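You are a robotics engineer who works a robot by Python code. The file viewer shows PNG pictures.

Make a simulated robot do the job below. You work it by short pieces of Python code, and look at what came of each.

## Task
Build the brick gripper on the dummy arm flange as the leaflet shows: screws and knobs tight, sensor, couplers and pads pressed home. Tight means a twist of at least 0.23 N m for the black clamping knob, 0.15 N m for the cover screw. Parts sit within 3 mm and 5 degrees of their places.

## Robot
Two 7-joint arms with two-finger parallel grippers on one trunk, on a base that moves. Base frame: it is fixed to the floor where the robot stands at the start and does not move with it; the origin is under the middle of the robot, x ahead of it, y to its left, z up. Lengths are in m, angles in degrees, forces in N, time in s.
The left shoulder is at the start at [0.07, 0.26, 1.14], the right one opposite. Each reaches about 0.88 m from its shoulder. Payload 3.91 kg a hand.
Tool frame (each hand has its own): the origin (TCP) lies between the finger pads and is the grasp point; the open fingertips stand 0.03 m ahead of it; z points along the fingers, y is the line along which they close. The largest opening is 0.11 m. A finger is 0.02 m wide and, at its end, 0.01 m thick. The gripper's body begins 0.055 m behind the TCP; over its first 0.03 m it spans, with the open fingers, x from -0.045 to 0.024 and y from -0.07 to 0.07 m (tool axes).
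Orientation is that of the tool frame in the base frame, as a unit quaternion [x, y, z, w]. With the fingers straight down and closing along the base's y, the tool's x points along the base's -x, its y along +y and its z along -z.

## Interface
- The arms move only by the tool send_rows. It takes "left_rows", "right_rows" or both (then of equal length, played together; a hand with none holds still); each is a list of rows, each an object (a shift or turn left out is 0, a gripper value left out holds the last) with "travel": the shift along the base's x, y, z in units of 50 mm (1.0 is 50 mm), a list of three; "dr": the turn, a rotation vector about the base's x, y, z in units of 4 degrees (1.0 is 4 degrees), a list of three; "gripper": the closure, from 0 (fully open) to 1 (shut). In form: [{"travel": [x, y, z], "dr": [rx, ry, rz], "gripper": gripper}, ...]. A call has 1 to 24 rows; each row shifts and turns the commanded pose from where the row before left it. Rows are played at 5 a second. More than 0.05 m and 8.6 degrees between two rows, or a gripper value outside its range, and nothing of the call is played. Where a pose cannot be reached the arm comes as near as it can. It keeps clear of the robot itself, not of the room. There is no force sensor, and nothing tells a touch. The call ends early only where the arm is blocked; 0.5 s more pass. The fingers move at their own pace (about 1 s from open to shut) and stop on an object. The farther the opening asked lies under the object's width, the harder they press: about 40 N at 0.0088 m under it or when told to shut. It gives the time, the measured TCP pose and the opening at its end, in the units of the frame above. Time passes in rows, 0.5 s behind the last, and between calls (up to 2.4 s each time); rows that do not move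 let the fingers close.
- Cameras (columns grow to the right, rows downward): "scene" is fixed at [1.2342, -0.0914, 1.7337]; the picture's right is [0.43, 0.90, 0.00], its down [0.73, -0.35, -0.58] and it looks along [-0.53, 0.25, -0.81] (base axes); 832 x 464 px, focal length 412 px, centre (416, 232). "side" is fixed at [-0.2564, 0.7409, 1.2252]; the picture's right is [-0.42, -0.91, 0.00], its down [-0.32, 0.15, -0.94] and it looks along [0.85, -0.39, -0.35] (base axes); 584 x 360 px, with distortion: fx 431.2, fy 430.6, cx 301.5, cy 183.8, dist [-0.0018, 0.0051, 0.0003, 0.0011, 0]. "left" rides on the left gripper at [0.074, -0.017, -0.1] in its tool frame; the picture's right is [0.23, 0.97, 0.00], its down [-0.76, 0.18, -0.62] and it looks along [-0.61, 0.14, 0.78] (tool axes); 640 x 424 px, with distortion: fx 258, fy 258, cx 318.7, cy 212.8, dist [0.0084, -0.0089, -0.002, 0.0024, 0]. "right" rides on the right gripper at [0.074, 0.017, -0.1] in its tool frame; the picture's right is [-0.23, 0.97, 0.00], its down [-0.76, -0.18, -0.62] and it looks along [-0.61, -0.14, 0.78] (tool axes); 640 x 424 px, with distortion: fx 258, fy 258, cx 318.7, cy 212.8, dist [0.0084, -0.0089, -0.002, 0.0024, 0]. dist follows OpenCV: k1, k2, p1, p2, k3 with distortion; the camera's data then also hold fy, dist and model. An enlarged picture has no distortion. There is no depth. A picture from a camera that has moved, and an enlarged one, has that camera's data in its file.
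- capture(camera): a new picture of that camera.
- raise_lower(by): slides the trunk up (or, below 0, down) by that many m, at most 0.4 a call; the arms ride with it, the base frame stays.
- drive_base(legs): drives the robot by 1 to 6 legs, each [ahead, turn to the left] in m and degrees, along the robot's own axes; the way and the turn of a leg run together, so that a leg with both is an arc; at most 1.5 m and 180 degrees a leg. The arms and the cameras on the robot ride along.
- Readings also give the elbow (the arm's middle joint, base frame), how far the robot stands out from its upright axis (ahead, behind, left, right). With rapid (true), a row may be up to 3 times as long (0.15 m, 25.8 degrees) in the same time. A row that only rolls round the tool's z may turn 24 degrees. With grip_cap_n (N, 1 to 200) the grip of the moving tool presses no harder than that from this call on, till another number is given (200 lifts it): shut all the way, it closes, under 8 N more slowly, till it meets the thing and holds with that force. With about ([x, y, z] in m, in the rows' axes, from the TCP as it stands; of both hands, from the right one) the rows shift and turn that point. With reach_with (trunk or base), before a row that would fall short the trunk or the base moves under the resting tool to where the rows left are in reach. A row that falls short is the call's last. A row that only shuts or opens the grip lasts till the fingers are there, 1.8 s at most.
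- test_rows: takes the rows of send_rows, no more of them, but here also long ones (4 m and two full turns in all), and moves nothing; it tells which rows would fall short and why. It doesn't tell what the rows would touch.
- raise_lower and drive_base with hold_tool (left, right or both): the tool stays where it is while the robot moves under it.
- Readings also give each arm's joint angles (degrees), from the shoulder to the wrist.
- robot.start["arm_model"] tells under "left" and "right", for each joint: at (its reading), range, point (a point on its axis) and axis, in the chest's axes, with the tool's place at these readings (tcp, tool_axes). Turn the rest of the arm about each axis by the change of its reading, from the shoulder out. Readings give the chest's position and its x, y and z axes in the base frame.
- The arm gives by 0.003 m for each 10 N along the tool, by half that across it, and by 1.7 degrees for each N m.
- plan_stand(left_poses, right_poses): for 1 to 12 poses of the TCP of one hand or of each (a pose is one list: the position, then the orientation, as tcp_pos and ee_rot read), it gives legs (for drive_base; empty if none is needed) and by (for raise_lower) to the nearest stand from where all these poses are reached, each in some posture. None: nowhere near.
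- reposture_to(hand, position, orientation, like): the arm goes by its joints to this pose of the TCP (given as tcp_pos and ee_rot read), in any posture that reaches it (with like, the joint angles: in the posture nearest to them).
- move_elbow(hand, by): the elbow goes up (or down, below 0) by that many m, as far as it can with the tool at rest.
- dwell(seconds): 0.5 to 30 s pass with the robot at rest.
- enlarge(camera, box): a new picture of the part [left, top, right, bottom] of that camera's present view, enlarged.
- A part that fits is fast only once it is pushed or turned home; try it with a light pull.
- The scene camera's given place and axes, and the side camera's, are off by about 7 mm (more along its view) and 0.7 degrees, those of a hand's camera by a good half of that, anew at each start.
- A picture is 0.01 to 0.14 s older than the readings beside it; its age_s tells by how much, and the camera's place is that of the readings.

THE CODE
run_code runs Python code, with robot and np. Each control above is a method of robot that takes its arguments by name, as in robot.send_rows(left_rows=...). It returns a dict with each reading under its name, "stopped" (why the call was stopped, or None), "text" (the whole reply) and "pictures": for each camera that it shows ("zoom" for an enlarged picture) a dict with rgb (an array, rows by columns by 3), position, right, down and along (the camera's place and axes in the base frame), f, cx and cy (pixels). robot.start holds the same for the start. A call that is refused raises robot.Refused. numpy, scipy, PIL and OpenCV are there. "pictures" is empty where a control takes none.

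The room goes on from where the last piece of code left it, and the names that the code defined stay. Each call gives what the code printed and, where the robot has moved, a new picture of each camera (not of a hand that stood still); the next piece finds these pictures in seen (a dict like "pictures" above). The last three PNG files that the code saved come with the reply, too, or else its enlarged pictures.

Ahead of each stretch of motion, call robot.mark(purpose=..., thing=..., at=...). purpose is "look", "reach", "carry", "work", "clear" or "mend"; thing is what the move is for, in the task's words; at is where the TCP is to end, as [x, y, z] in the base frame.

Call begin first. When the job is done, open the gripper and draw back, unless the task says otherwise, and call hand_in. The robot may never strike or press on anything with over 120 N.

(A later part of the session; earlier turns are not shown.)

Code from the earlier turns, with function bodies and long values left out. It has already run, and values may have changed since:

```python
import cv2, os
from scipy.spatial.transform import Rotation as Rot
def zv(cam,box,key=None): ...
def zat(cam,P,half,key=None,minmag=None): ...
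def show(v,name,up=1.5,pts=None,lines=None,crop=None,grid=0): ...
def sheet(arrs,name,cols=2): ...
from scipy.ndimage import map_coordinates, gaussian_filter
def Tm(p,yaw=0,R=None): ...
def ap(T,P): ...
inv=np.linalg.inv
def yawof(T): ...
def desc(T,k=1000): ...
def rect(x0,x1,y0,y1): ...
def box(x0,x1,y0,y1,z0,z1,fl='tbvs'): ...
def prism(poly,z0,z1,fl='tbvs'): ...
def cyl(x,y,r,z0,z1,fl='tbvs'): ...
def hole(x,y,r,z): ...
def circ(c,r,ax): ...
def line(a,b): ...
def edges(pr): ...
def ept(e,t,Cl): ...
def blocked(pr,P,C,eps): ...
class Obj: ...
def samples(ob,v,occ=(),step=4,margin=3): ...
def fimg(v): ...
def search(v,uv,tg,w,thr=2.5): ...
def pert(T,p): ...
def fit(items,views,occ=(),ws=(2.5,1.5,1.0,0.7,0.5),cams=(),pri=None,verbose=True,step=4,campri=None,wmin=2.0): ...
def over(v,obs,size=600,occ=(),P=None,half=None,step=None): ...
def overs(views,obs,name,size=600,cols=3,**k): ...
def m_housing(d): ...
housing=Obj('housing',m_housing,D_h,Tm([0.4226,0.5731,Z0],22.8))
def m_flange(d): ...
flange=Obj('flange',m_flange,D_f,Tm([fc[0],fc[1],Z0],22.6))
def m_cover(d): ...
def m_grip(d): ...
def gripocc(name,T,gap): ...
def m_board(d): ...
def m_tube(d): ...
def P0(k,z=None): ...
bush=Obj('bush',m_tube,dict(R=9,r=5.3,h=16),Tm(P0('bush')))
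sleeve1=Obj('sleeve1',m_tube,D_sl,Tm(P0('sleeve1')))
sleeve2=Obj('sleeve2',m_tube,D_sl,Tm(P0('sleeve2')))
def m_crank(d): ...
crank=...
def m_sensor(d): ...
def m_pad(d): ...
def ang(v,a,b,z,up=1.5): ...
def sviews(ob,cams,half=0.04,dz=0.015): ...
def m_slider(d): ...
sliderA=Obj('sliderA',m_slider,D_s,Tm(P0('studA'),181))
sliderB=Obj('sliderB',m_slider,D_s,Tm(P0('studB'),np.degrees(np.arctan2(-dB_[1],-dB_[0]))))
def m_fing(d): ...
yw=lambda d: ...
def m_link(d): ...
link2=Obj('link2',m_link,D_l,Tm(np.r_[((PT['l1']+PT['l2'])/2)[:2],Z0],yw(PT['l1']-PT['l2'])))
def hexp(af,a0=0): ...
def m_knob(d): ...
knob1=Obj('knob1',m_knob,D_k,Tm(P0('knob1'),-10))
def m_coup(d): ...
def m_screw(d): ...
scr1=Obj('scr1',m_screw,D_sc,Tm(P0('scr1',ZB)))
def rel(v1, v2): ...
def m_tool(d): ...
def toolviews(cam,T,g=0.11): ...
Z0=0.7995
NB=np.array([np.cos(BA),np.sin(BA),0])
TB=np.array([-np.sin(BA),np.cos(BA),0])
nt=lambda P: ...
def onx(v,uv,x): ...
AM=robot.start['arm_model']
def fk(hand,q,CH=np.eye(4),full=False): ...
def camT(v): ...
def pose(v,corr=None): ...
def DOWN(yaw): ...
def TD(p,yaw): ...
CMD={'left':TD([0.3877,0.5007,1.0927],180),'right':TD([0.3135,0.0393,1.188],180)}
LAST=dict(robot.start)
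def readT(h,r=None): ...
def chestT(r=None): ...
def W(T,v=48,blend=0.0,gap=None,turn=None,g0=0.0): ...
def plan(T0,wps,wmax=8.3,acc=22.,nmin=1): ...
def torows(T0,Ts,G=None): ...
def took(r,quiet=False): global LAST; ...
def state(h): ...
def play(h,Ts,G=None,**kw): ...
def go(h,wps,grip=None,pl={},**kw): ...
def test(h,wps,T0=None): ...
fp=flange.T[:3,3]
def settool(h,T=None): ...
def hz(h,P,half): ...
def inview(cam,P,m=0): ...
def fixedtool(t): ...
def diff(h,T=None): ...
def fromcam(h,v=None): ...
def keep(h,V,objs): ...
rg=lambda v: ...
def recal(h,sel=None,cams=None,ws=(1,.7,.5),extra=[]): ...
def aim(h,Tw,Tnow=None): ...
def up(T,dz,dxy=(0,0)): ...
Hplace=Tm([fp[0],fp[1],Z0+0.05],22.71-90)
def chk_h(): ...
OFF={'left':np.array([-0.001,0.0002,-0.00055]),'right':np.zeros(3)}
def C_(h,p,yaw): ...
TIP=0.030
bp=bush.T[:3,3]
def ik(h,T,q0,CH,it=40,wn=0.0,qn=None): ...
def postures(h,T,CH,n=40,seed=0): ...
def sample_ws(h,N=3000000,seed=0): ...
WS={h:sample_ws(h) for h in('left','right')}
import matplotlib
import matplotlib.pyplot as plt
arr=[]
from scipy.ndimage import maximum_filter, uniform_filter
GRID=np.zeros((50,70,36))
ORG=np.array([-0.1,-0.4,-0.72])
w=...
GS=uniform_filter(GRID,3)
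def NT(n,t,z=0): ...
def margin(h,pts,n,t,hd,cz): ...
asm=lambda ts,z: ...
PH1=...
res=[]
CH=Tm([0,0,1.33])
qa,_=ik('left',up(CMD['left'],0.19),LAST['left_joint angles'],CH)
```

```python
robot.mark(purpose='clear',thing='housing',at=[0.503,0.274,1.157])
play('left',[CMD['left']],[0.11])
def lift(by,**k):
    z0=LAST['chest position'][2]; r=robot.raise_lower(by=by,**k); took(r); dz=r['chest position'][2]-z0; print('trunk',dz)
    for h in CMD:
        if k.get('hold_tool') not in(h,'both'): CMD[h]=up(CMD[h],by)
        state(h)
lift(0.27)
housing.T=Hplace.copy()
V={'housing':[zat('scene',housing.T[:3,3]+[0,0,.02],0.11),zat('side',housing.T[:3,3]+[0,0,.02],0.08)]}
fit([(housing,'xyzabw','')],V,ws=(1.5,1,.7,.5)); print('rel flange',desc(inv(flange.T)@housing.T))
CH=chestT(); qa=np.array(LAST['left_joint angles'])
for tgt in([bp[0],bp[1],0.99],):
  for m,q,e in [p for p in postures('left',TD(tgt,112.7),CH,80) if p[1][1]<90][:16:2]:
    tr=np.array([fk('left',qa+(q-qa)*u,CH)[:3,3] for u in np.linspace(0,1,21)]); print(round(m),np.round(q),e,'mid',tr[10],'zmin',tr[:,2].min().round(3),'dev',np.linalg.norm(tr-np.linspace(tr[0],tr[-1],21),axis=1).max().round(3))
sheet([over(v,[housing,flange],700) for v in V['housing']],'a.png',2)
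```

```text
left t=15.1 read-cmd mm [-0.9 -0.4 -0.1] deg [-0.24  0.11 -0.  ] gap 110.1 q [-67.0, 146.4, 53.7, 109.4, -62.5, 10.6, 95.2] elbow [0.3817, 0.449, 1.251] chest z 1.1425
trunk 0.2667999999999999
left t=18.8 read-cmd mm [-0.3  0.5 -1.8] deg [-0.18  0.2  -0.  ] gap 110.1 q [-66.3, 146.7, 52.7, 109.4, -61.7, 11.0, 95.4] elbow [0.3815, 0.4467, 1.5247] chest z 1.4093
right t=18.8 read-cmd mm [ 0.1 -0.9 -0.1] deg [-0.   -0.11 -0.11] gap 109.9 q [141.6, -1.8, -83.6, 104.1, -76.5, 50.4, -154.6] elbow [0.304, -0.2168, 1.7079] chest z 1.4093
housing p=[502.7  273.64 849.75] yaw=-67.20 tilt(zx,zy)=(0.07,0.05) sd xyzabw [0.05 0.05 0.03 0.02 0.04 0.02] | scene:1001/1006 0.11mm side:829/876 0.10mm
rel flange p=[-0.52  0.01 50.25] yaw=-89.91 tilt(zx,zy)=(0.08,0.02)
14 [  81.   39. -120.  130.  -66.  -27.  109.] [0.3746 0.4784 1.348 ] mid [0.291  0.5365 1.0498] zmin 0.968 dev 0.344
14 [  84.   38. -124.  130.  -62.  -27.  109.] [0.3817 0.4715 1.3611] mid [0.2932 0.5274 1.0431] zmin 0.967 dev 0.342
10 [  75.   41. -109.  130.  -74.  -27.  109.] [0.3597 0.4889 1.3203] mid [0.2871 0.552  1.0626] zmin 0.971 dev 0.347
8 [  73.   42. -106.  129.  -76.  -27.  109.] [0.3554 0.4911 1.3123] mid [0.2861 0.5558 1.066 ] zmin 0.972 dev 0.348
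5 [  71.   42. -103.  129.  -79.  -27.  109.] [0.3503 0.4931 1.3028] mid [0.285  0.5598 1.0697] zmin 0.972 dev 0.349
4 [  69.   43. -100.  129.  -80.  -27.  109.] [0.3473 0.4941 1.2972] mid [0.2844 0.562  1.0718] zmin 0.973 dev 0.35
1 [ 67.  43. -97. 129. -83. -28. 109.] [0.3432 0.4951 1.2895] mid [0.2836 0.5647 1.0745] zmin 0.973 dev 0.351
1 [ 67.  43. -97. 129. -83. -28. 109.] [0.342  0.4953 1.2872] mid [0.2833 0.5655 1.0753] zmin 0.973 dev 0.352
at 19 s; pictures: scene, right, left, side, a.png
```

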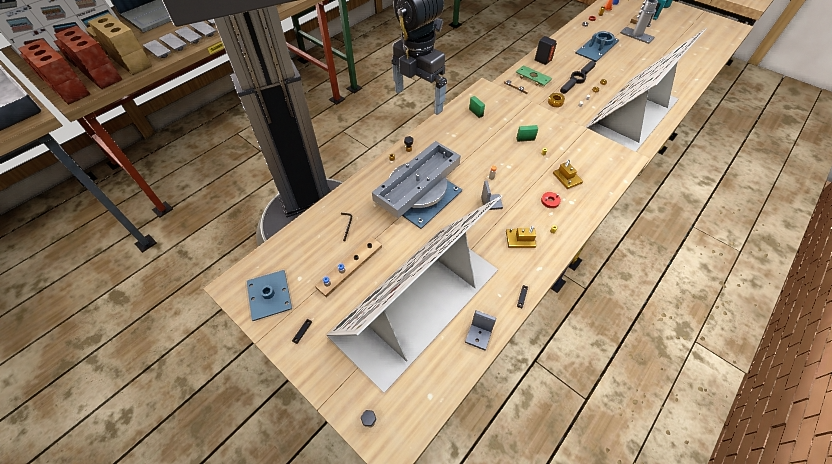

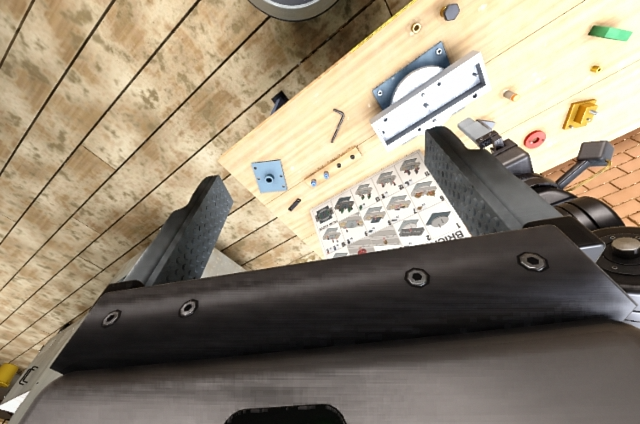

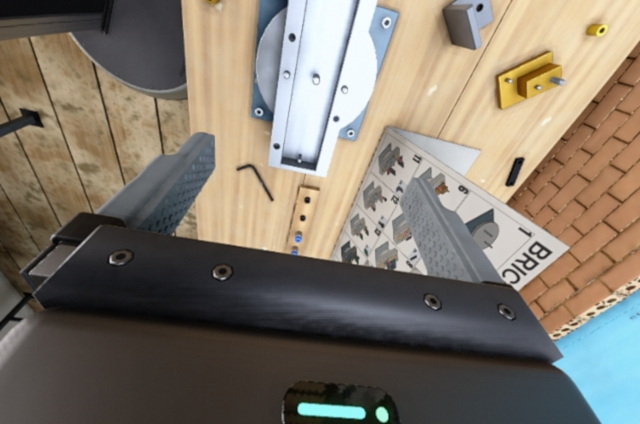

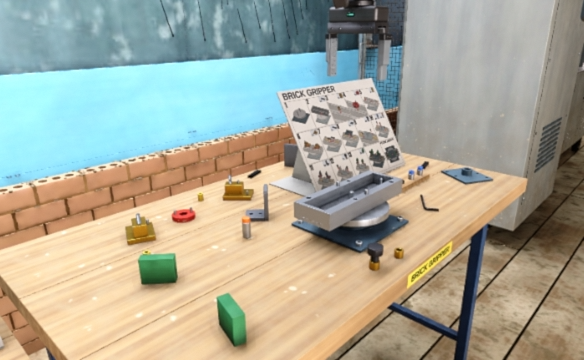

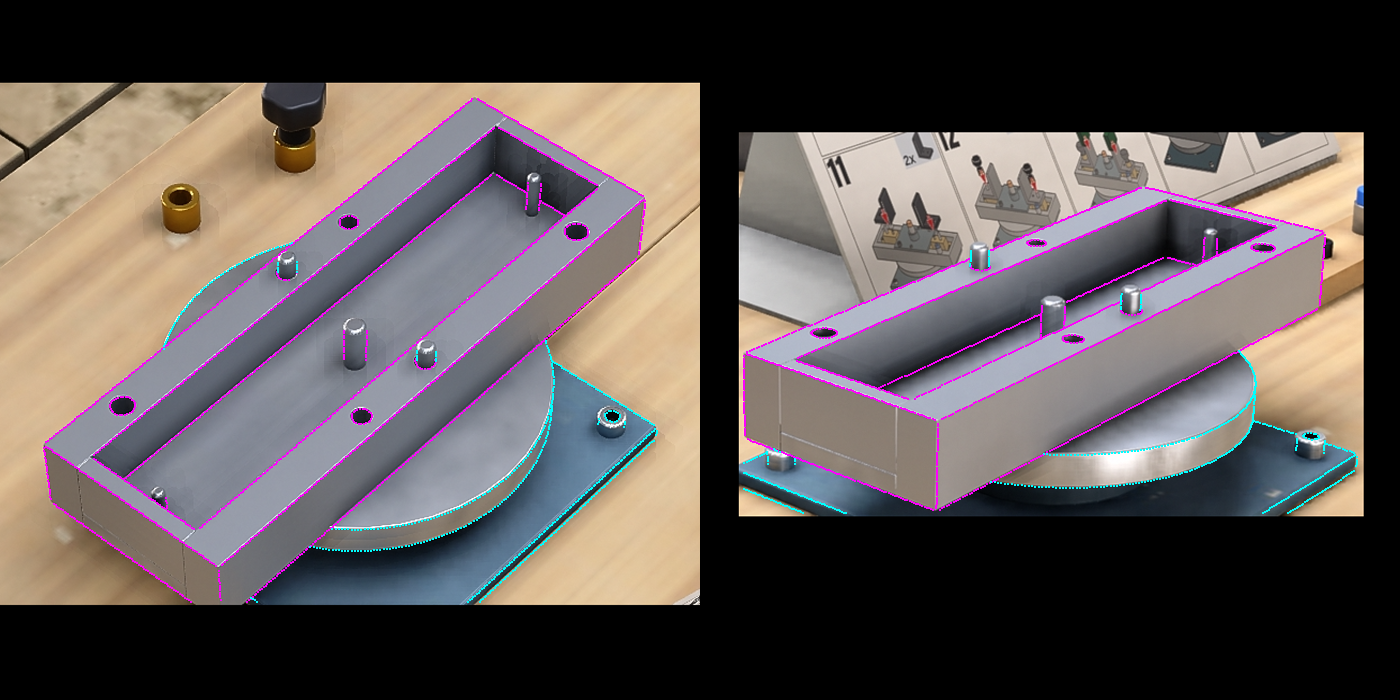

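```python
t=settool('left'); V={'gl':fixedtool(t)+[hz('left',ap(t.T,p),h_) for p,h_ in[((0.0235,-0.036,-0.065),0.014),((0.0235,0.036,-0.065),0.014),((0,-.055,0.01),0.03),((0,.055,0.01),0.03)]],'housing':[hz('left',ap(housing.T,(x,0,0.036)),0.07) for x in(-0.06,0.07)],'flange':[hz('left',fp+[0,0,.03],0.11)],'sliderB':[hz('left',sliderB.T[:3,3]+[0,0,.02],0.06)],'link2':[hz('left',link2.T[:3,3],0.04)],'scr1':[hz('left',scr1.T[:3,3],0.04)],'sleeve2':[hz('left',sleeve2.T[:3,3],0.04)]}
obs=[housing,sliderB,link2,scr1,sleeve2]
fit([(t,'xyzabw','')]+[(ob,'','') for ob in obs],V,ws=(4,3,2,1,.7,.5)); print(diff('left')); keep('left',V,obs); recal('left')
tr_=settool('right')
a=zv('right',[305,195,365,250]); show(a,'a.png',2)
a=zv('left',[330,120,470,215]); show(a,'b.png',2)
```

```text
gl p=[ 503.41  274.95 1156.18] yaw=113.05 tilt(zx,zy)=(-0.11,0.14) sd xyzabw [0.08 0.07 0.08 0.01 0.02 0.01] | scene:97/101 0.15mm side:140/140 0.20mm left:138/141 0.06mm left:127/127 0.07mm left:103/131 0.06mm left:144/144 0.18mm
housing p=[502.7  273.64 849.75] yaw=-67.20 tilt(zx,zy)=(0.07,0.05) sd  [] | left:680/693 0.17mm left:886/908 0.14mm
sliderB p=[786.71 471.42 799.5 ] yaw=64.10 tilt(zx,zy)=(0.00,0.00) sd  [] | left:591/595 0.14mm
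link2 p=[926.09 358.19 799.5 ] yaw=132.83 tilt(zx,zy)=(0.00,0.00) sd  [] | left:186/187 0.24mm
scr1 p=[626.29  70.35 813.86] yaw=0.00 tilt(zx,zy)=(0.00,0.00) sd  [] | left:40/40 0.10mm
sleeve2 p=[794.33 550.25 799.5 ] yaw=0.00 tilt(zx,zy)=(0.00,0.00) sd  [] | left:126/129 0.16mm
(array([-0.59,  0.81, -1.19]), array([-0.26,  0.18,  0.05]))
gl#0 p=[421.41 574.66 885.5 ] yaw=-157.41 tilt(zx,zy)=(0.27,-0.27) sd xyzabw [0.11 0.06 0.07 0.07 0.07 0.03] | scene:35/35 0.05mm side:84/86 0.10mm left:93/94 0.07mm left:84/84 0.06mm left:90/90 0.11mm left:100/100 0.06mm
housing#0 p=[422.23 573.31 799.5 ] yaw=22.76 tilt(zx,zy)=(0.00,0.00) sd  [] | left:527/530 0.15mm left:658/658 0.15mm left:430/430 0.11mm
gl#s p=[ 386.89  501.06 1091.72] yaw=-179.99 tilt(zx,zy)=(0.06,-0.01) sd xyzabw [0.11 0.08 0.09 0.02 0.04 0.02] | left:86/89 0.07mm left:80/80 0.07mm left:90/90 0.10mm left:100/100 0.06mm side:94/94 0.14mm scene:63/63 0.10mm
housing#s p=[422.23 573.31 799.5 ] yaw=22.76 tilt(zx,zy)=(0.00,0.00) sd  [] | left:368/372 0.13mm
flange#s p=[503.18 273.84 799.5 ] yaw=22.71 tilt(zx,zy)=(0.00,0.00) sd  [] | left:394/401 0.24mm
crank#s p=[702.28 610.85 799.5 ] yaw=-5.81 tilt(zx,zy)=(0.00,0.00) sd  [] | left:151/151 0.13mm
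sensor#s p=[546.04 505.73 799.5 ] yaw=0.00 tilt(zx,zy)=(0.00,0.00) sd  [] | left:83/89 0.12mm
sliderA#s p=[630.31 712.96 799.5 ] yaw=179.34 tilt(zx,zy)=(0.00,0.00) sd  [] | left:288/291 0.15mm
fing1#s p=[637.73 465.08 799.5 ] yaw=69.74 tilt(zx,zy)=(0.00,0.00) sd  [] | left:258/264 0.06mm
pad2#s p=[447.79 699.36 799.5 ] yaw=-20.29 tilt(zx,zy)=(0.00,0.00) sd  [] | left:180/190 0.11mm
gl#2 p=[ 503.38  275.09 1156.23] yaw=113.05 tilt(zx,zy)=(-0.11,0.13) sd xyzabw [0.09 0.09 0.09 0.03 0.03 0.02] | scene:66/71 0.16mm side:97/97 0.24mm left:93/94 0.06mm left:84/84 0.06mm left:68/90 0.06mm left:100/100 0.20mm
housing#2 p=[502.7  273.64 849.75] yaw=-67.20 tilt(zx,zy)=(0.07,0.05) sd  [] | left:447/457 0.17mm left:600/616 0.15mm
sliderB#2 p=[786.71 471.42 799.5 ] yaw=64.10 tilt(zx,zy)=(0.00,0.00) sd  [] | left:417/422 0.14mm
link2#2 p=[926.09 358.19 799.5 ] yaw=132.83 tilt(zx,zy)=(0.00,0.00) sd  [] | left:135/135 0.25mm
scr1#2 p=[626.29  70.35 813.86] yaw=0.00 tilt(zx,zy)=(0.00,0.00) sd  [] | left:30/30 0.09mm
sleeve2#2 p=[794.33 550.25 799.5 ] yaw=0.00 tilt(zx,zy)=(0.00,0.00) sd  [] | left:86/88 0.17mm
  cam left_he [ 0.0435  0.0327 -0.0423] [-0.0403  0.0238 -0.0372]
   vis-cmd [-0.81  1.35  0.5 ] [-0.27 -0.27 -0.17]   vis-read [-2.19  0.56 -0.3 ] [-0.02 -0.34 -0.01]   vis-camdata [-0.52  1.05 -0.51] [-0.16 -0.27  0.04]
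   vis-cmd [-0.81  0.36 -0.98] [-0.01 -0.06  0.01]   vis-read [-1.41 -0.24 -1.58] [ 0.11 -0.06  0.01]   vis-camdata [ 0.1  -0.03  0.01] [ 0.01 -0.03  0.05]
   vis-cmd [-0.62  0.96 -1.14] [-0.27  0.19  0.05]   vis-read [-0.32  0.49  0.63] [-0.09 -0.02  0.05]   vis-camdata [ 0.41 -0.36  0.29] [-0.03  0.01 -0.03]
at 19 s; pictures: a.png, b.png
```

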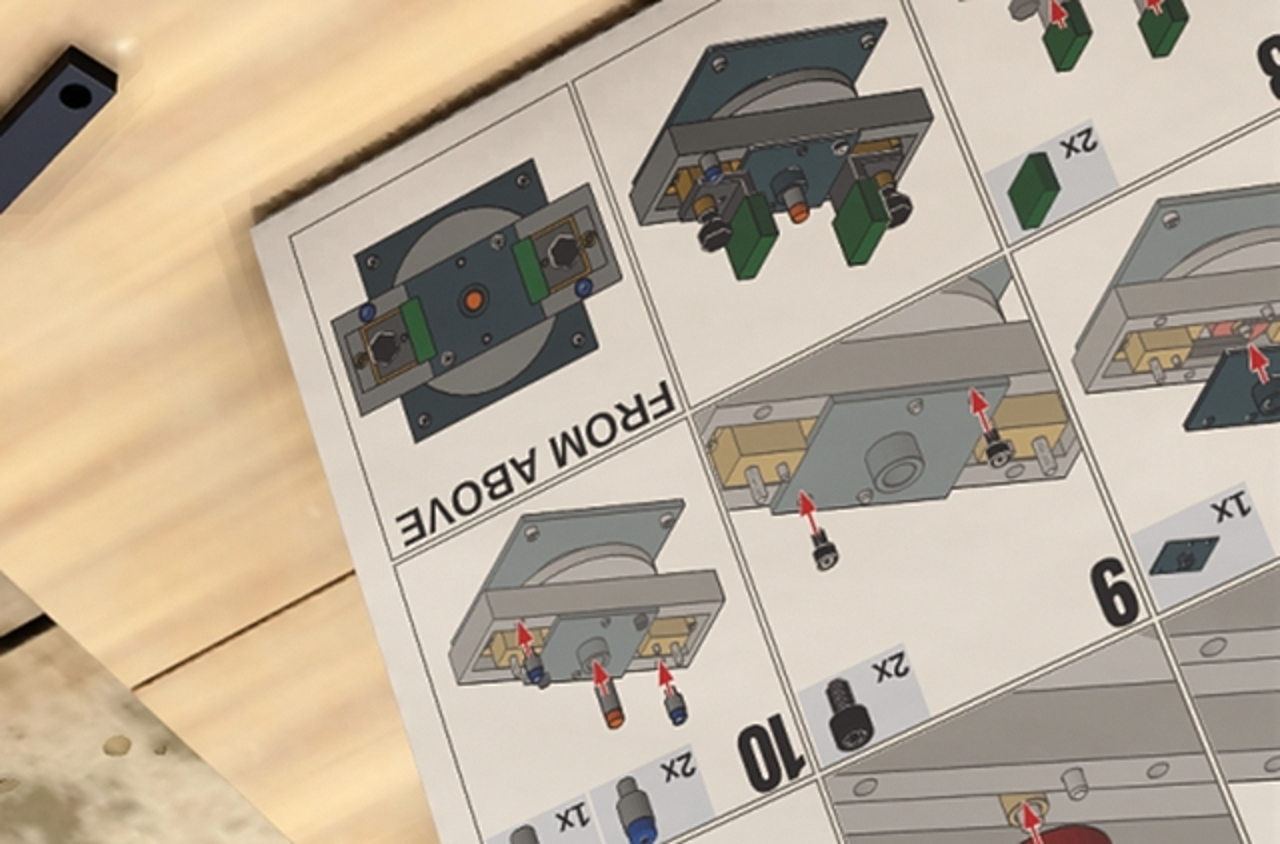

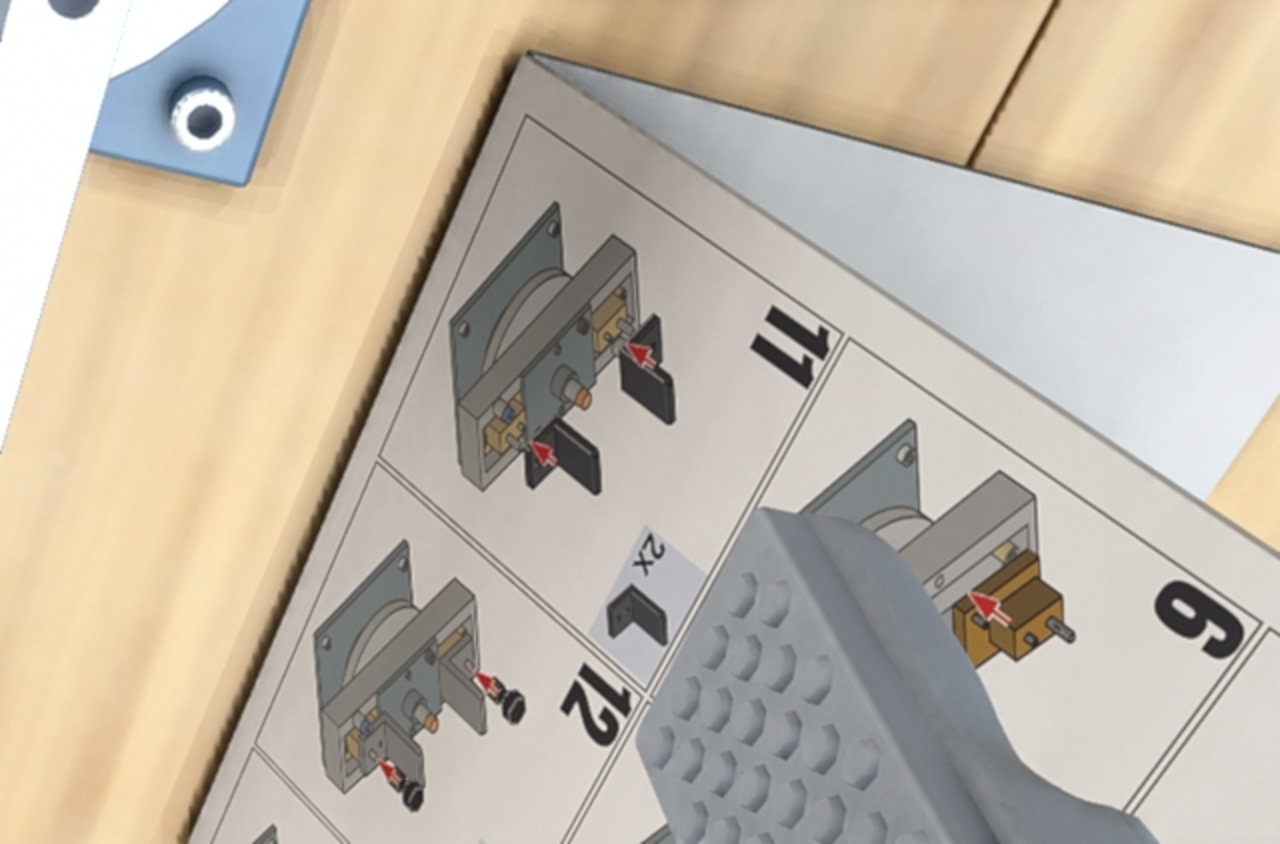

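```python
robot.mark(purpose='reach',thing='bush',at=[float(bp[0]),float(bp[1]),0.8325])
def repost(h,T,like=None):
    kw=dict(hand=h,position=[float(x) for x in T[:3,3]],orientation=[float(x) for x in Rot.from_matrix(T[:3,:3]).as_quat()])
    if like is not None: kw['like']=[float(x) for x in like]
    r=robot.reposture_to(**kw); took(r); CMD[h]=T.copy(); state(h); print(r['text'][:400])
try: repost('left',C_('left',[bp[0],bp[1],0.99],112.7),[84,38,-124,130,-62,-27,109])
except robot.Refused as e: print('refused',e)
```

```text
left t=25.4 read-cmd mm [-0.9 -0.1  0.1] deg [-0.22 -0.13 -0.27] gap 110.1 q [82.3, 38.8, -121.2, 129.4, -64.1, -27.0, 108.4] elbow [0.376, 0.4753, 1.3545] chest z 1.4119
time_s: 25.4
left_tcp_pos: [0.3377, 0.2636, 0.9907]
left_ee_rot: [0.556, 0.831, -0.001, 0.002]
left_finger_gap: 0.1101
left_joint angles: [82.3, 38.8, -121.2, 129.4, -64.1, -27.0, 108.4]
left_elbow: [0.376, 0.4753, 1.3545]
right_tcp_pos: [0.3133, 0.0388, 1.4581]
right_ee_rot: [0.001, 1.0, 0.0, 0.001]
right_finger_gap: 0.1099
right_joint angles: [141.6, -1.8, -83.8, 104.3, -76.2, 50.3, -154.3]
righ
at 25 s; pictures: scene, left, side
```

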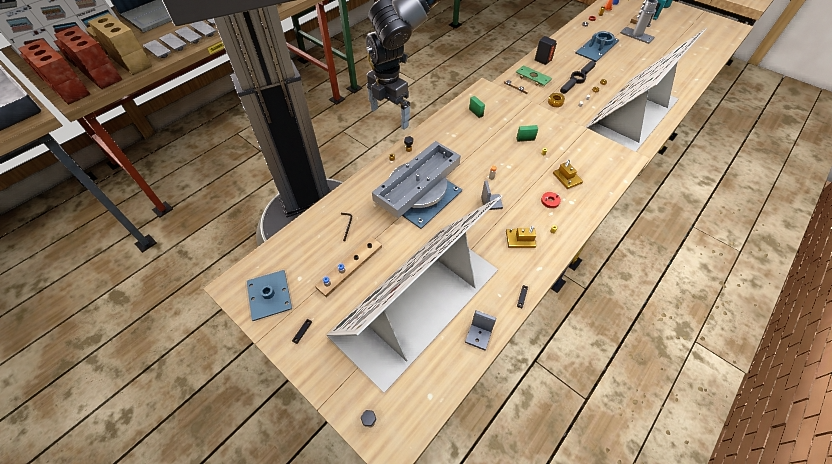

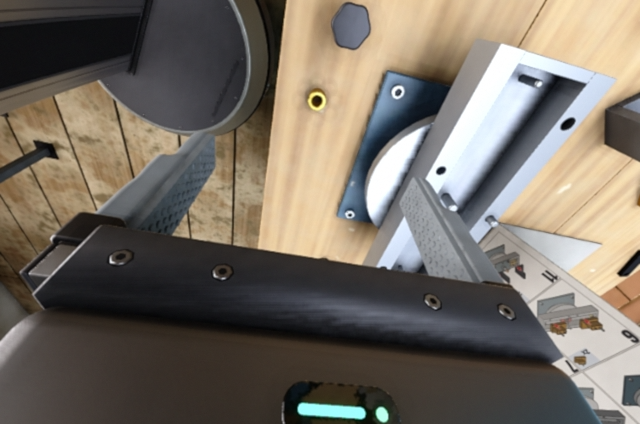

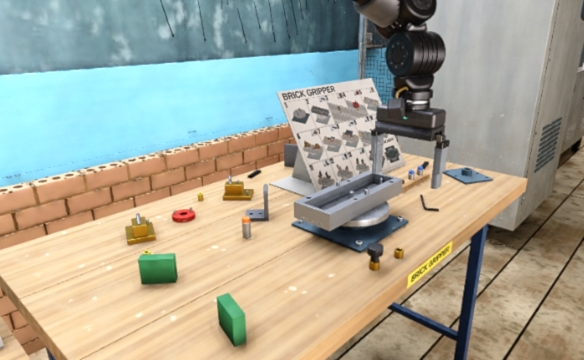

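```python
def cen(ob):
    pr=[p for p in ob.prims() if p[0] in 'PY']; lo=[];hi=[]
    for p in pr:
        if p[0]=='P': lo.append(np.r_[p[1].min(0),p[2]]); hi.append(np.r_[p[1].max(0),p[3]])
        else: lo.append(np.r_[p[1]-p[2],p[3]]); hi.append(np.r_[p[1]+p[2],p[4]])
    lo=np.min(lo,0); hi=np.max(hi,0); return ap(ob.T,(lo+hi)/2),np.linalg.norm(hi-lo)/2
def oviews(h,ob,cams=('scene','side','hand'),k=1.0):
    P,r=cen(ob); vs=[]
    for c in cams:
        if c=='hand':
            if ob is housing:
                for x in(-0.09,0,0.09):
                    Q=ap(ob.T,(x,0,0.03))
                    if inview(h,Q,30): vs.append(hz(h,Q,0.06))
            elif inview(h,P,20): vs.append(hz(h,P,r*k*1.1))
        elif inview(c,P): vs.append(zat(c,P,r*k*(0.62 if ob is housing else 1)))
    return vs
WORLD=[]
def locate(h,static,T=None,name=None,ws=(3,2,1.2,.7,.5),fixed=True,save=False,verbose=False):
    t=settool(h,up(CMD[h],OFF[h][2],OFF[h][:2]) if T is None else T); V={t.name:fixedtool(t) if fixed else []}
    for ob in static: V[ob.name]=oviews(h,ob,('hand',))
    fit([(t,'xyzabw','')]+[(ob,'','') for ob in static],V,WORLD,ws=ws,verbose=verbose); print('tool',desc(t.T),'vis-cmd',*diff(h))
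    if save: keep(h,V,static)
    if name: sheet([over(v,[t],450,occ=WORLD) for v in V[t.name]]+[over(v,[ob],450,occ=[t]+WORLD) for ob in static for v in V[ob.name]],name,4)
    return t,V
WORLD[:]=[housing,flange]
t,V=locate('left',[housing,bush,knob1],name='a.png',verbose=True)
OFF['left']=(OFF['left']+diff('left')[0]/1000)/2
Tb=C_('left',[bp[0],bp[1],Z0+0.003+TIP],112.7)
go('left',[W(up(Tb,0.03),gap=0.04,blend=0.01),W(Tb,v=20)],grip=0.0,grip_cap_n=20)
```

```text
gl p=[336.89 264.44 990.17] yaw=112.49 tilt(zx,zy)=(0.07,-0.26) sd xyzabw [0.07 0.07 0.07 0.02 0.02 0.02] | scene:68/68 0.23mm side:133/133 0.11mm
housing p=[502.7  273.64 849.75] yaw=-67.20 tilt(zx,zy)=(0.07,0.05) sd  [] | left:629/690 0.17mm left:567/613 0.09mm left:300/308 0.11mm
bush p=[337.57 263.92 799.5 ] yaw=0.00 tilt(zx,zy)=(0.00,0.00) sd  [] | left:182/184 0.11mm
knob1 p=[323.74 330.05 799.5 ] yaw=143.75 tilt(zx,zy)=(0.00,0.00) sd  [] | left:193/214 0.19mm
tool p=[336.89 264.44 990.17] yaw=112.49 tilt(zx,zy)=(0.07,-0.26) vis-cmd [-1.68  0.72 -0.38] [-0.26 -0.07 -0.21]
8 rows
left t=29.8 read-cmd mm [-0.6 -1.  -0.1] deg [-0.1   0.06 -0.02] gap 17.3 q [61.9, 35.3, -122.2, 103.0, -45.2, -32.2, 83.9] elbow [0.3453, 0.4576, 1.2422] chest z 1.4112
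at 30 s; pictures: scene, left, side, a.png
```

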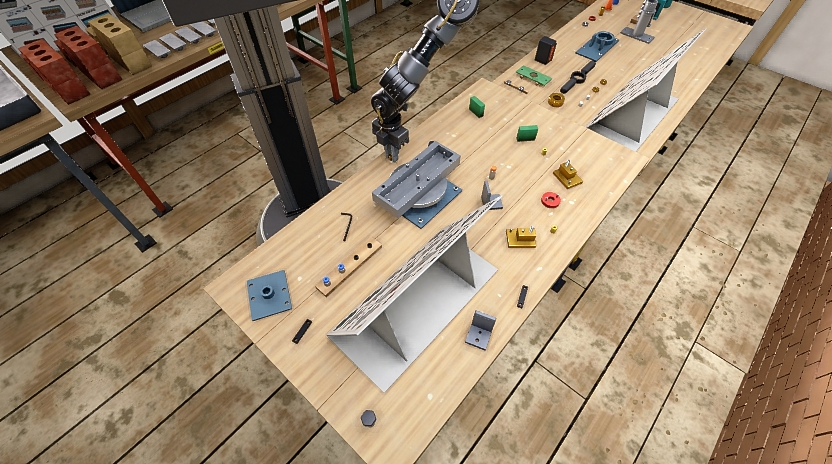

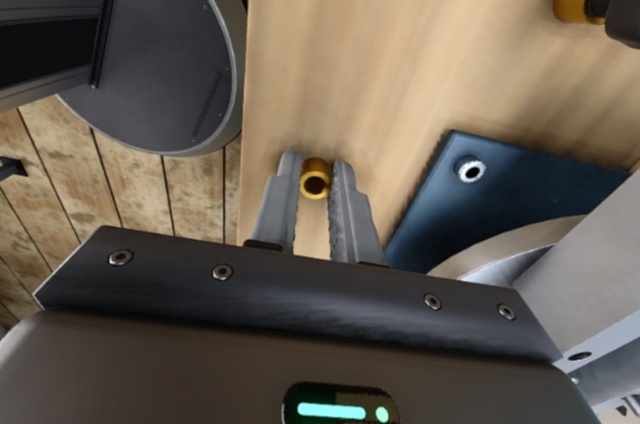

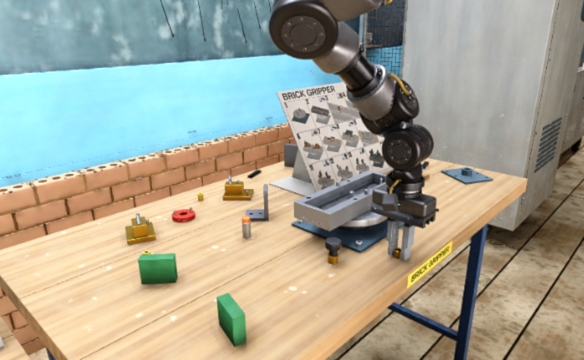

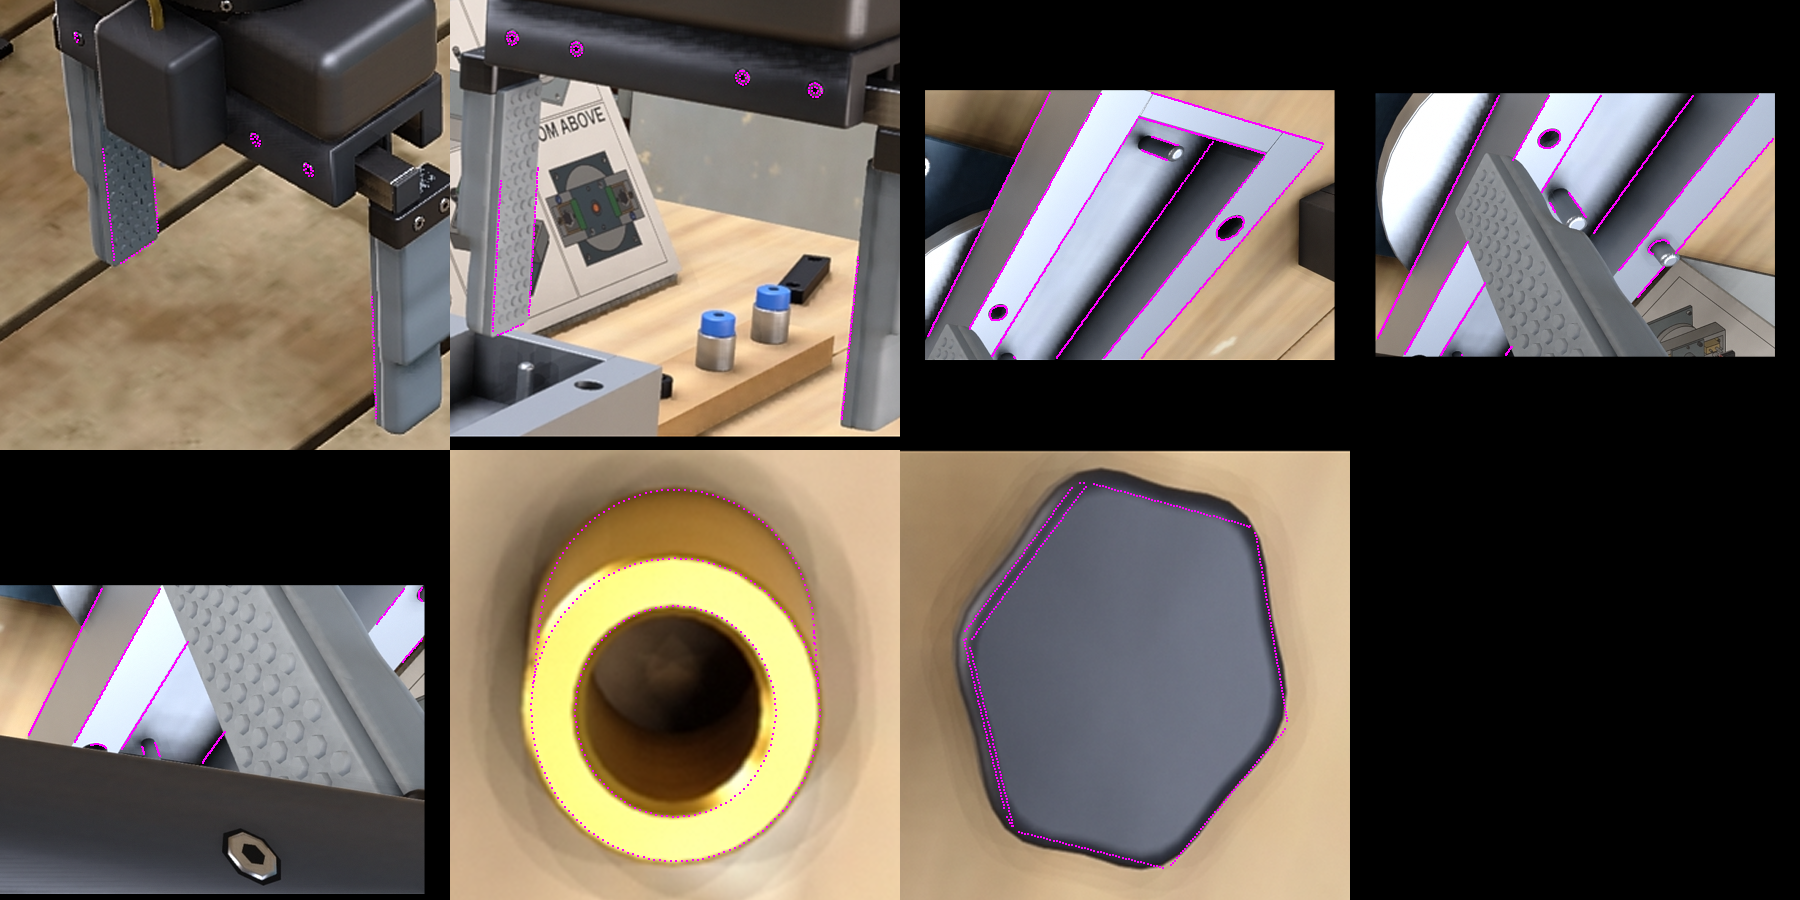

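```python
INH={}
def held(h,ob,static,dof='xyz',name='a.png',first=False,ws=(2,1.5,1,.6,.4),pri=None,fixed=('scene','side'),dims='',T=None,tdof='xyzabw'):
    t,V=locate(h,static,T=T,ws=(2.5,1.5,1))
    if not first: ob.T=t.T@INH[h]
    ob.pri=pri or [2,2,2,1.5,1.5,2]; V[ob.name]=oviews(h,ob,tuple(fixed)+('hand',),1.15)
    fit([(ob,dof,dims)],V,[t]+WORLD,ws=ws[:3],verbose=False)
    fit([(t,tdof,''),(ob,dof,dims)]+[(s_,'','') for s_ in static],V,WORLD,ws=ws[2:])
    INH[h]=inv(t.T)@ob.T; print(' vis-cmd',*diff(h)); print(' in hand',desc(INH[h])); print(' in housing',desc(inv(housing.T)@ob.T))
    if name: sheet([over(v,[ob]+static[:1],500,occ=[t]+WORLD,P=cen(ob)[0],half=cen(ob)[1]*1.5) for v in V[ob.name]],name,3)
    return V
def HT(x,y,z,yaw=0): return housing.T@Tm(np.array([x,y,z])/1000,yaw)
def level(T,yaw=None): return Tm(T[:3,3],yawof(T) if yaw is None else yaw)
HY=yawof(housing.T)
bush.d.update(R=8.75,h=16.2)
V=held('left',bush,[flange,housing],'xy',first=True,name=None)
def toolfor(h,Tpart,yaw):
    """upright tool pose with that yaw which puts the held part's origin at Tpart's"""
    R=DOWN(yaw); return Tm(Tpart[:3,3]-R@INH[h][:3,3]-OFF[h],R=R)
Tt=toolfor('left',HT(0,0,34),112.7)
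robot.mark(purpose='carry',thing='bush',at=[float(x) for x in up(Tt,-0.026)[:3,3]])
go('left',[W(up(CMD['left'],0.115),blend=0.04),W(up(Tt,0.035),blend=0.025),W(Tt,v=12)])
V=held('left',bush,[housing],'xyz')
```

```text
tool p=[336.71 263.95 831.84] yaw=112.62 tilt(zx,zy)=(0.04,-0.04) vis-cmd [-2.21  0.5  -1.12] [-0.04 -0.04 -0.08]
gl p=[336.76 263.91 831.85] yaw=112.63 tilt(zx,zy)=(0.04,-0.07) sd xyzabw [0.13 0.1  0.1  0.08 0.03 0.06] | scene:45/45 0.26mm side:118/118 0.18mm
bush p=[337.09 263.39 799.5 ] yaw=0.00 tilt(zx,zy)=(0.00,0.00) sd xy [0.12 0.11] | scene:26/27 0.28mm side:55/56 0.25mm left:336/342 0.09mm
flange p=[503.18 273.84 799.5 ] yaw=22.71 tilt(zx,zy)=(0.00,0.00) sd  [] | left:164/185 0.40mm
housing p=[502.7  273.64 849.75] yaw=-67.20 tilt(zx,zy)=(0.07,0.05) sd  [] | left:190/194 0.12mm left:76/77 0.10mm
 vis-cmd [-2.15  0.45 -1.11] [-0.07 -0.04 -0.07]
 in hand p=[-0.56  0.1  32.35] yaw=112.63 tilt(zx,zy)=(-0.08,0.01)
 in housing p=[ -54.75 -156.57  -50.47] yaw=67.20 tilt(zx,zy)=(0.02,-0.08)
11 rows
left t=32.4 read-cmd mm [-0.8 -0.7 -0.3] deg [-0.03  0.16  0.14] gap 17.3 q [77.0, 30.9, -117.8, 86.1, -54.8, -8.9, 78.0] elbow [0.3983, 0.431, 1.3197] chest z 1.4116
tool p=[502.71 274.44 916.72] yaw=112.75 tilt(zx,zy)=(0.01,-0.29) vis-cmd [-1.07  0.75  0.16] [-0.29 -0.01  0.05]
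gl p=[502.78 274.4  916.76] yaw=112.74 tilt(zx,zy)=(-0.02,-0.33) sd xyzabw [0.07 0.07 0.07 0.07 0.08 0.03] | scene:67/67 0.11mm side:122/122 0.22mm
bush p=[502.91 273.82 884.76] yaw=0.13 tilt(zx,zy)=(0.03,0.22) sd xyz [0.08 0.1  0.13] | scene:35/35 0.19mm side:41/43 0.17mm left:339/343 0.05mm
housing p=[502.7  273.64 849.75] yaw=-67.20 tilt(zx,zy)=(0.07,0.05) sd  [] | left:565/585 0.16mm left:131/133 0.03mm
 vis-cmd [-1.    0.71  0.19] [-0.33  0.02  0.04]
 in hand p=[-0.42 -0.02 32.  ] yaw=112.61 tilt(zx,zy)=(-0.11,-0.03)
 in housing p=[-0.07  0.21 35.01] yaw=67.32 tilt(zx,zy)=(-0.18,0.03)
at 32 s; pictures: scene, left, side, a.png
```

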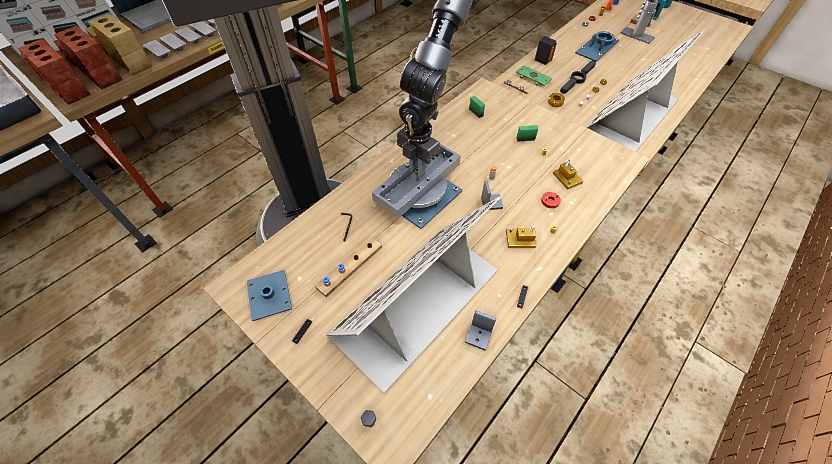

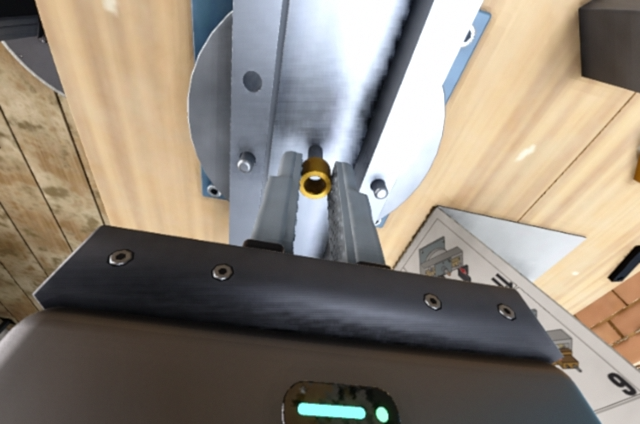

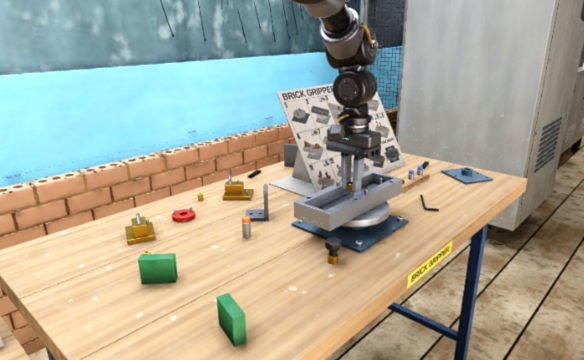

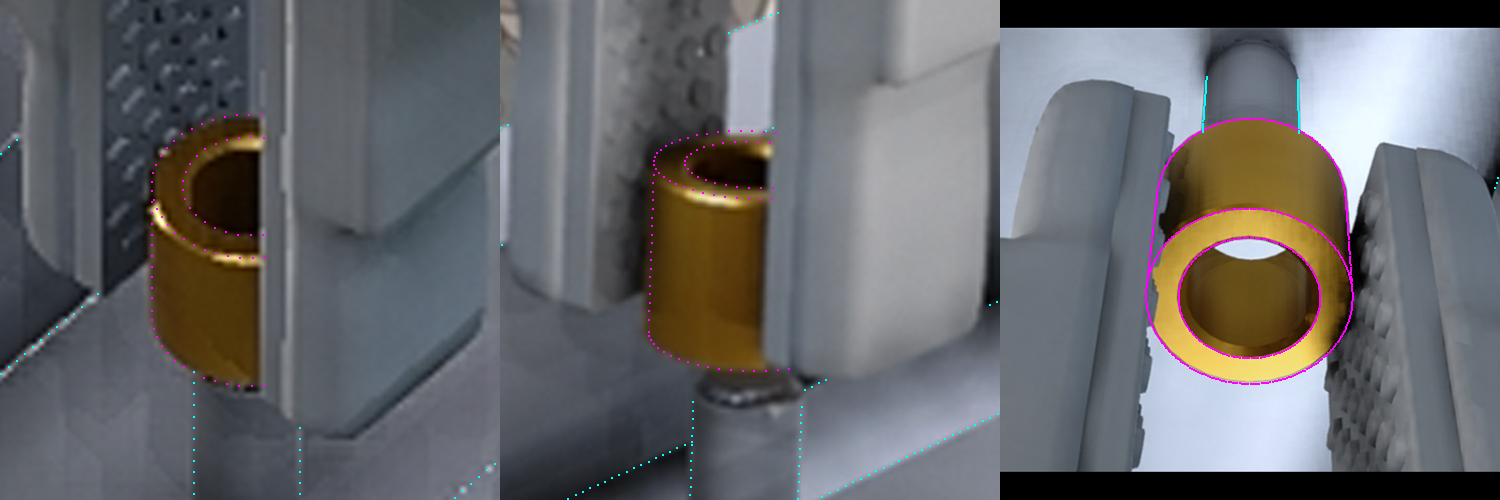

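```python
def corr(h,ob,Tgoal,rot=False):
    """command that moves the held part, as seen now, to Tgoal (shift only unless rot)"""
    c=CMD[h]
    if not rot: return Tm(c[:3,3]+Tgoal[:3,3]-ob.T[:3,3],R=c[:3,:3])
    Tn=ob.T@inv(INH[h]); return aim(h,Tgoal@inv(INH[h]),Tn)
Tc=corr('left',bush,HT(0,0,7.7))
go('left',[W(up(Tc,0.022),v=6,blend=0.002),W(Tc,v=7)],pl=dict(acc=8))
V=held('left',bush,[housing],'xyz',fixed=('scene',))
```

```text
5 rows
left t=33.6 read-cmd mm [-0.2 -0.9 -0.1] deg [-0.1   0.06 -0.02] gap 17.3 q [73.9, 29.5, -118.1, 81.8, -52.4, -9.1, 75.5] elbow [0.3942, 0.424, 1.301] chest z 1.4117
tool p=[502.42 273.91 890.02] yaw=112.69 tilt(zx,zy)=(0.27,-0.24) vis-cmd [-1.16  0.4   0.77] [-0.24 -0.27 -0.01]
gl p=[502.5  273.83 890.06] yaw=112.68 tilt(zx,zy)=(0.19,-0.28) sd xyzabw [0.05 0.08 0.06 0.07 0.09 0.04] | scene:64/66 0.19mm side:111/112 0.13mm
bush p=[502.73 273.41 858.29] yaw=0.08 tilt(zx,zy)=(-0.26,0.12) sd xyz [0.08 0.11 0.19] | scene:29/29 0.11mm left:311/315 0.08mm
housing p=[502.7  273.64 849.75] yaw=-67.20 tilt(zx,zy)=(0.07,0.05) sd  [] | left:520/537 0.15mm left:72/73 0.02mm
 vis-cmd [-1.08  0.31  0.81] [-0.28 -0.19 -0.01]
 in hand p=[-0.28  0.01 31.77] yaw=112.60 tilt(zx,zy)=(-0.12,-0.13)
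 in housing p=[ 0.22 -0.08  8.54] yaw=67.28 tilt(zx,zy)=(-0.20,-0.28)
at 34 s; pictures: scene, left, side, a.png
```

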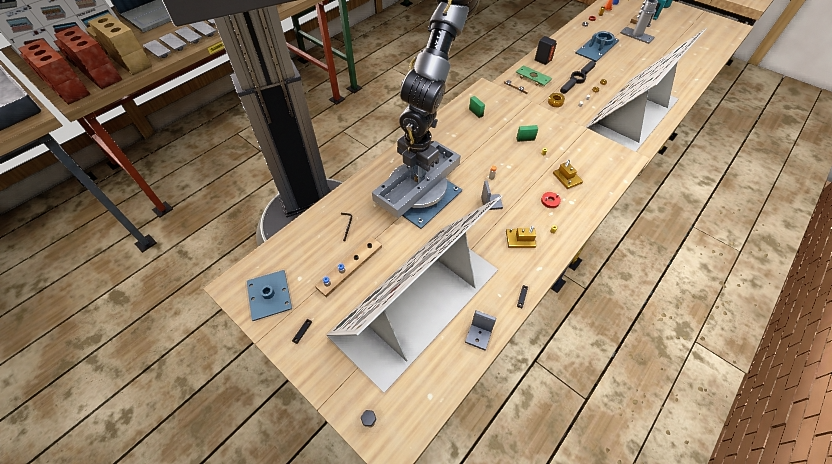

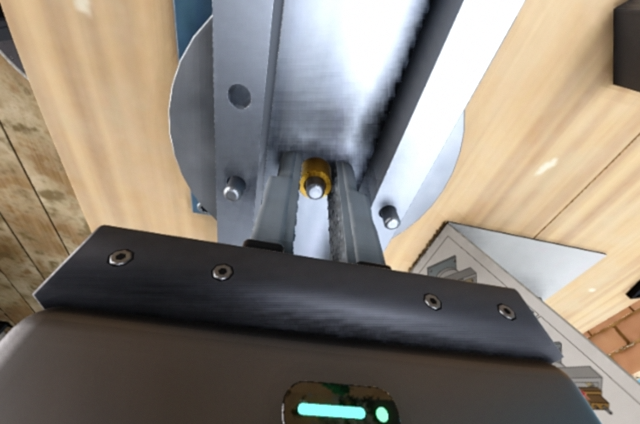

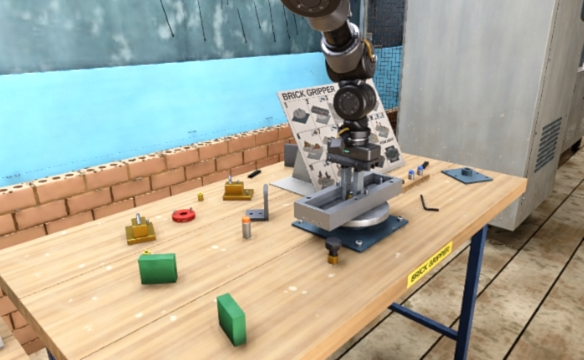

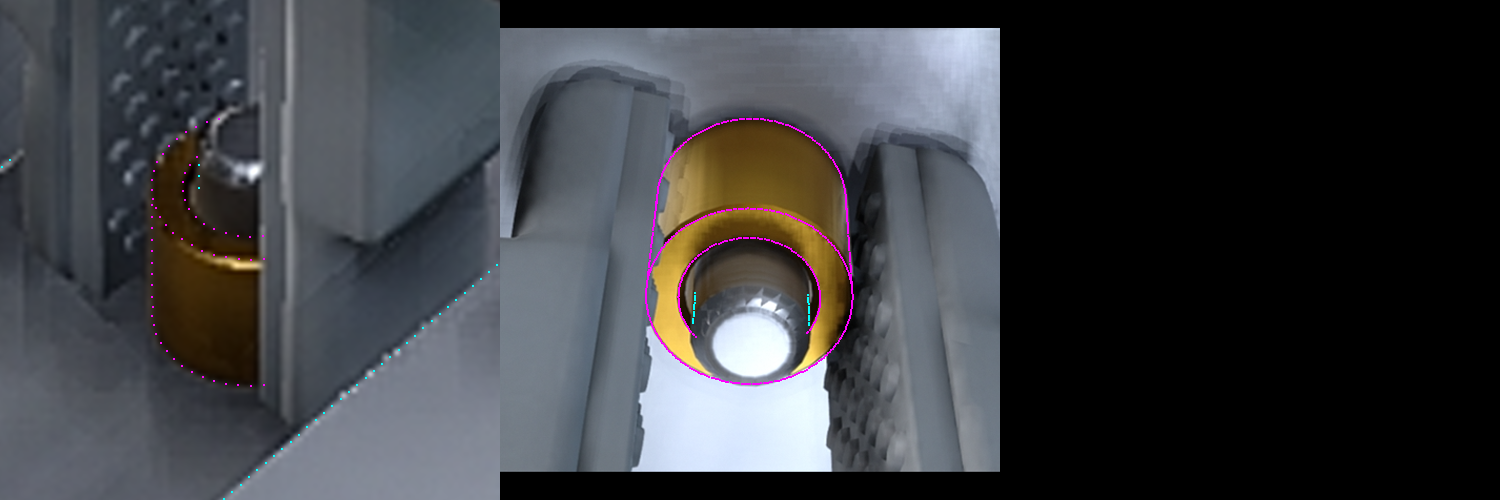

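```python
def best(h,T,CH,q0):
    """posture with the most room in joints 1-6, found along the elbow's swing from q0"""
    rg=np.array(AM[h]['range']); mg=lambda q:min((q-rg[:,0])[:6].min(),(rg[:,1]-q)[:6].min())
    rg7=AM[h]['range'][6]; AM[h]['range'][6]=[-720,720]
    q,e=ik(h,T,q0,CH,80); out=(mg(q) if e<3e-4 else -e*1000,q)
    if e<3e-4:
        for sgn in(1,-1):
            qq=q.copy(); nv0=None
            for k in range(25):
                F,pts,ax=fk(h,qq,CH,True); J=np.vstack([np.cross(ax,F[:3,3]-pts).T,0.3*ax.T]); nv=np.linalg.svd(J)[2][-1]
                nv=nv*(np.sign(nv@nv0) if nv0 is not None else sgn); nv0=nv; qq,e=ik(h,T,qq+5*nv,CH,8)
                if e>3e-4 or mg(qq)<out[0]-3: break
                if mg(qq)>out[0]: out=(mg(qq),qq.copy())
    AM[h]['range'][6]=rg7; return out
qL=np.array([70,30,-120,90,-50,-15,80.])
def pickp(ob,z,dx=0): return np.r_[ap(ob.T,(dx,0,0))[:2],z]
PP={'crank':pickp(crank,.833),'sl1':pickp(sleeve1,.835),'sl2':pickp(sleeve2,.835),'sA':pickp(sliderA,.845,-.01),'sB':pickp(sliderB,.845,-.01),'Lend':HT(-118,0,105)[:3,3],'mid':HT(0,0,105)[:3,3],'Rend':HT(118,0,105)[:3,3],'Rlow':HT(118,0,42)[:3,3]}
for x,hd,cz in[(0.24,0,1.41),(0.27,0,1.41),(0.27,0,1.38),(0.27,5,1.41),(0.27,8,1.41),(0.27,8,1.38)]:
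    CH=Tm([x,0,cz],hd); print(x,hd,cz,{k:(round(b[0]),round(b[1][3]),round(b[1][6])) for k,p in PP.items() for b in[best('left',TD(p,112.7),CH,qL)]})
```

```text
0.24 0 1.41 {'crank': (36, 38, 24), 'sl1': (49, 53, 15), 'sl2': (3, 11, 53), 'sA': (24, 26, 26), 'sB': (35, 46, 41), 'Lend': (9, 135, 76), 'mid': (9, 135, 112), 'Rend': (18, 126, 127), 'Rlow': (23, 115, 115)}
0.27 0 1.41 {'crank': (40, 49, 25), 'sl1': (52, 59, 17), 'sl2': (27, 31, 34), 'sA': (34, 36, 18), 'sB': (36, 58, 44), 'Lend': (6, 138, 72), 'mid': (6, 138, 116), 'Rend': (14, 130, 134), 'Rlow': (22, 119, 120)}
0.27 0 1.38 {'crank': (39, 57, 28), 'sl1': (50, 65, 17), 'sl2': (34, 40, 30), 'sA': (41, 45, 15), 'sB': (33, 65, 47), 'Lend': (1, 143, 78), 'mid': (0, 144, 123), 'Rend': (9, 135, 140), 'Rlow': (19, 124, 127)}
0.27 5 1.41 {'crank': (39, 42, 23), 'sl1': (47, 56, 14), 'sl2': (12, 14, 40), 'sA': (27, 30, 20), 'sB': (34, 50, 41), 'Lend': (8, 136, 77), 'mid': (8, 136, 115), 'Rend': (17, 127, 130), 'Rlow': (22, 116, 116)}
0.27 8 1.41 {'crank': (34, 37, 24), 'sl1': (45, 53, 13), 'sl2': (-3, 2, 49), 'sA': (22, 24, 21), 'sB': (33, 44, 38), 'Lend': (9, 135, 79), 'mid': (10, 134, 113), 'Rend': (20, 124, 127), 'Rlow': (22, 113, 114)}
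0.27 8 1.38 {'crank': (35, 47, 25), 'sl1': (42, 60, 13), 'sl2': (16, 18, 34), 'sA': (31, 33, 12), 'sB': (32, 53, 43), 'Lend': (4, 140, 84), 'mid': (5, 139, 119), 'Rend': (15, 129, 132), 'Rlow': (21, 119, 121)}
at 34 s; pictures: none, as the robot has not moved
```

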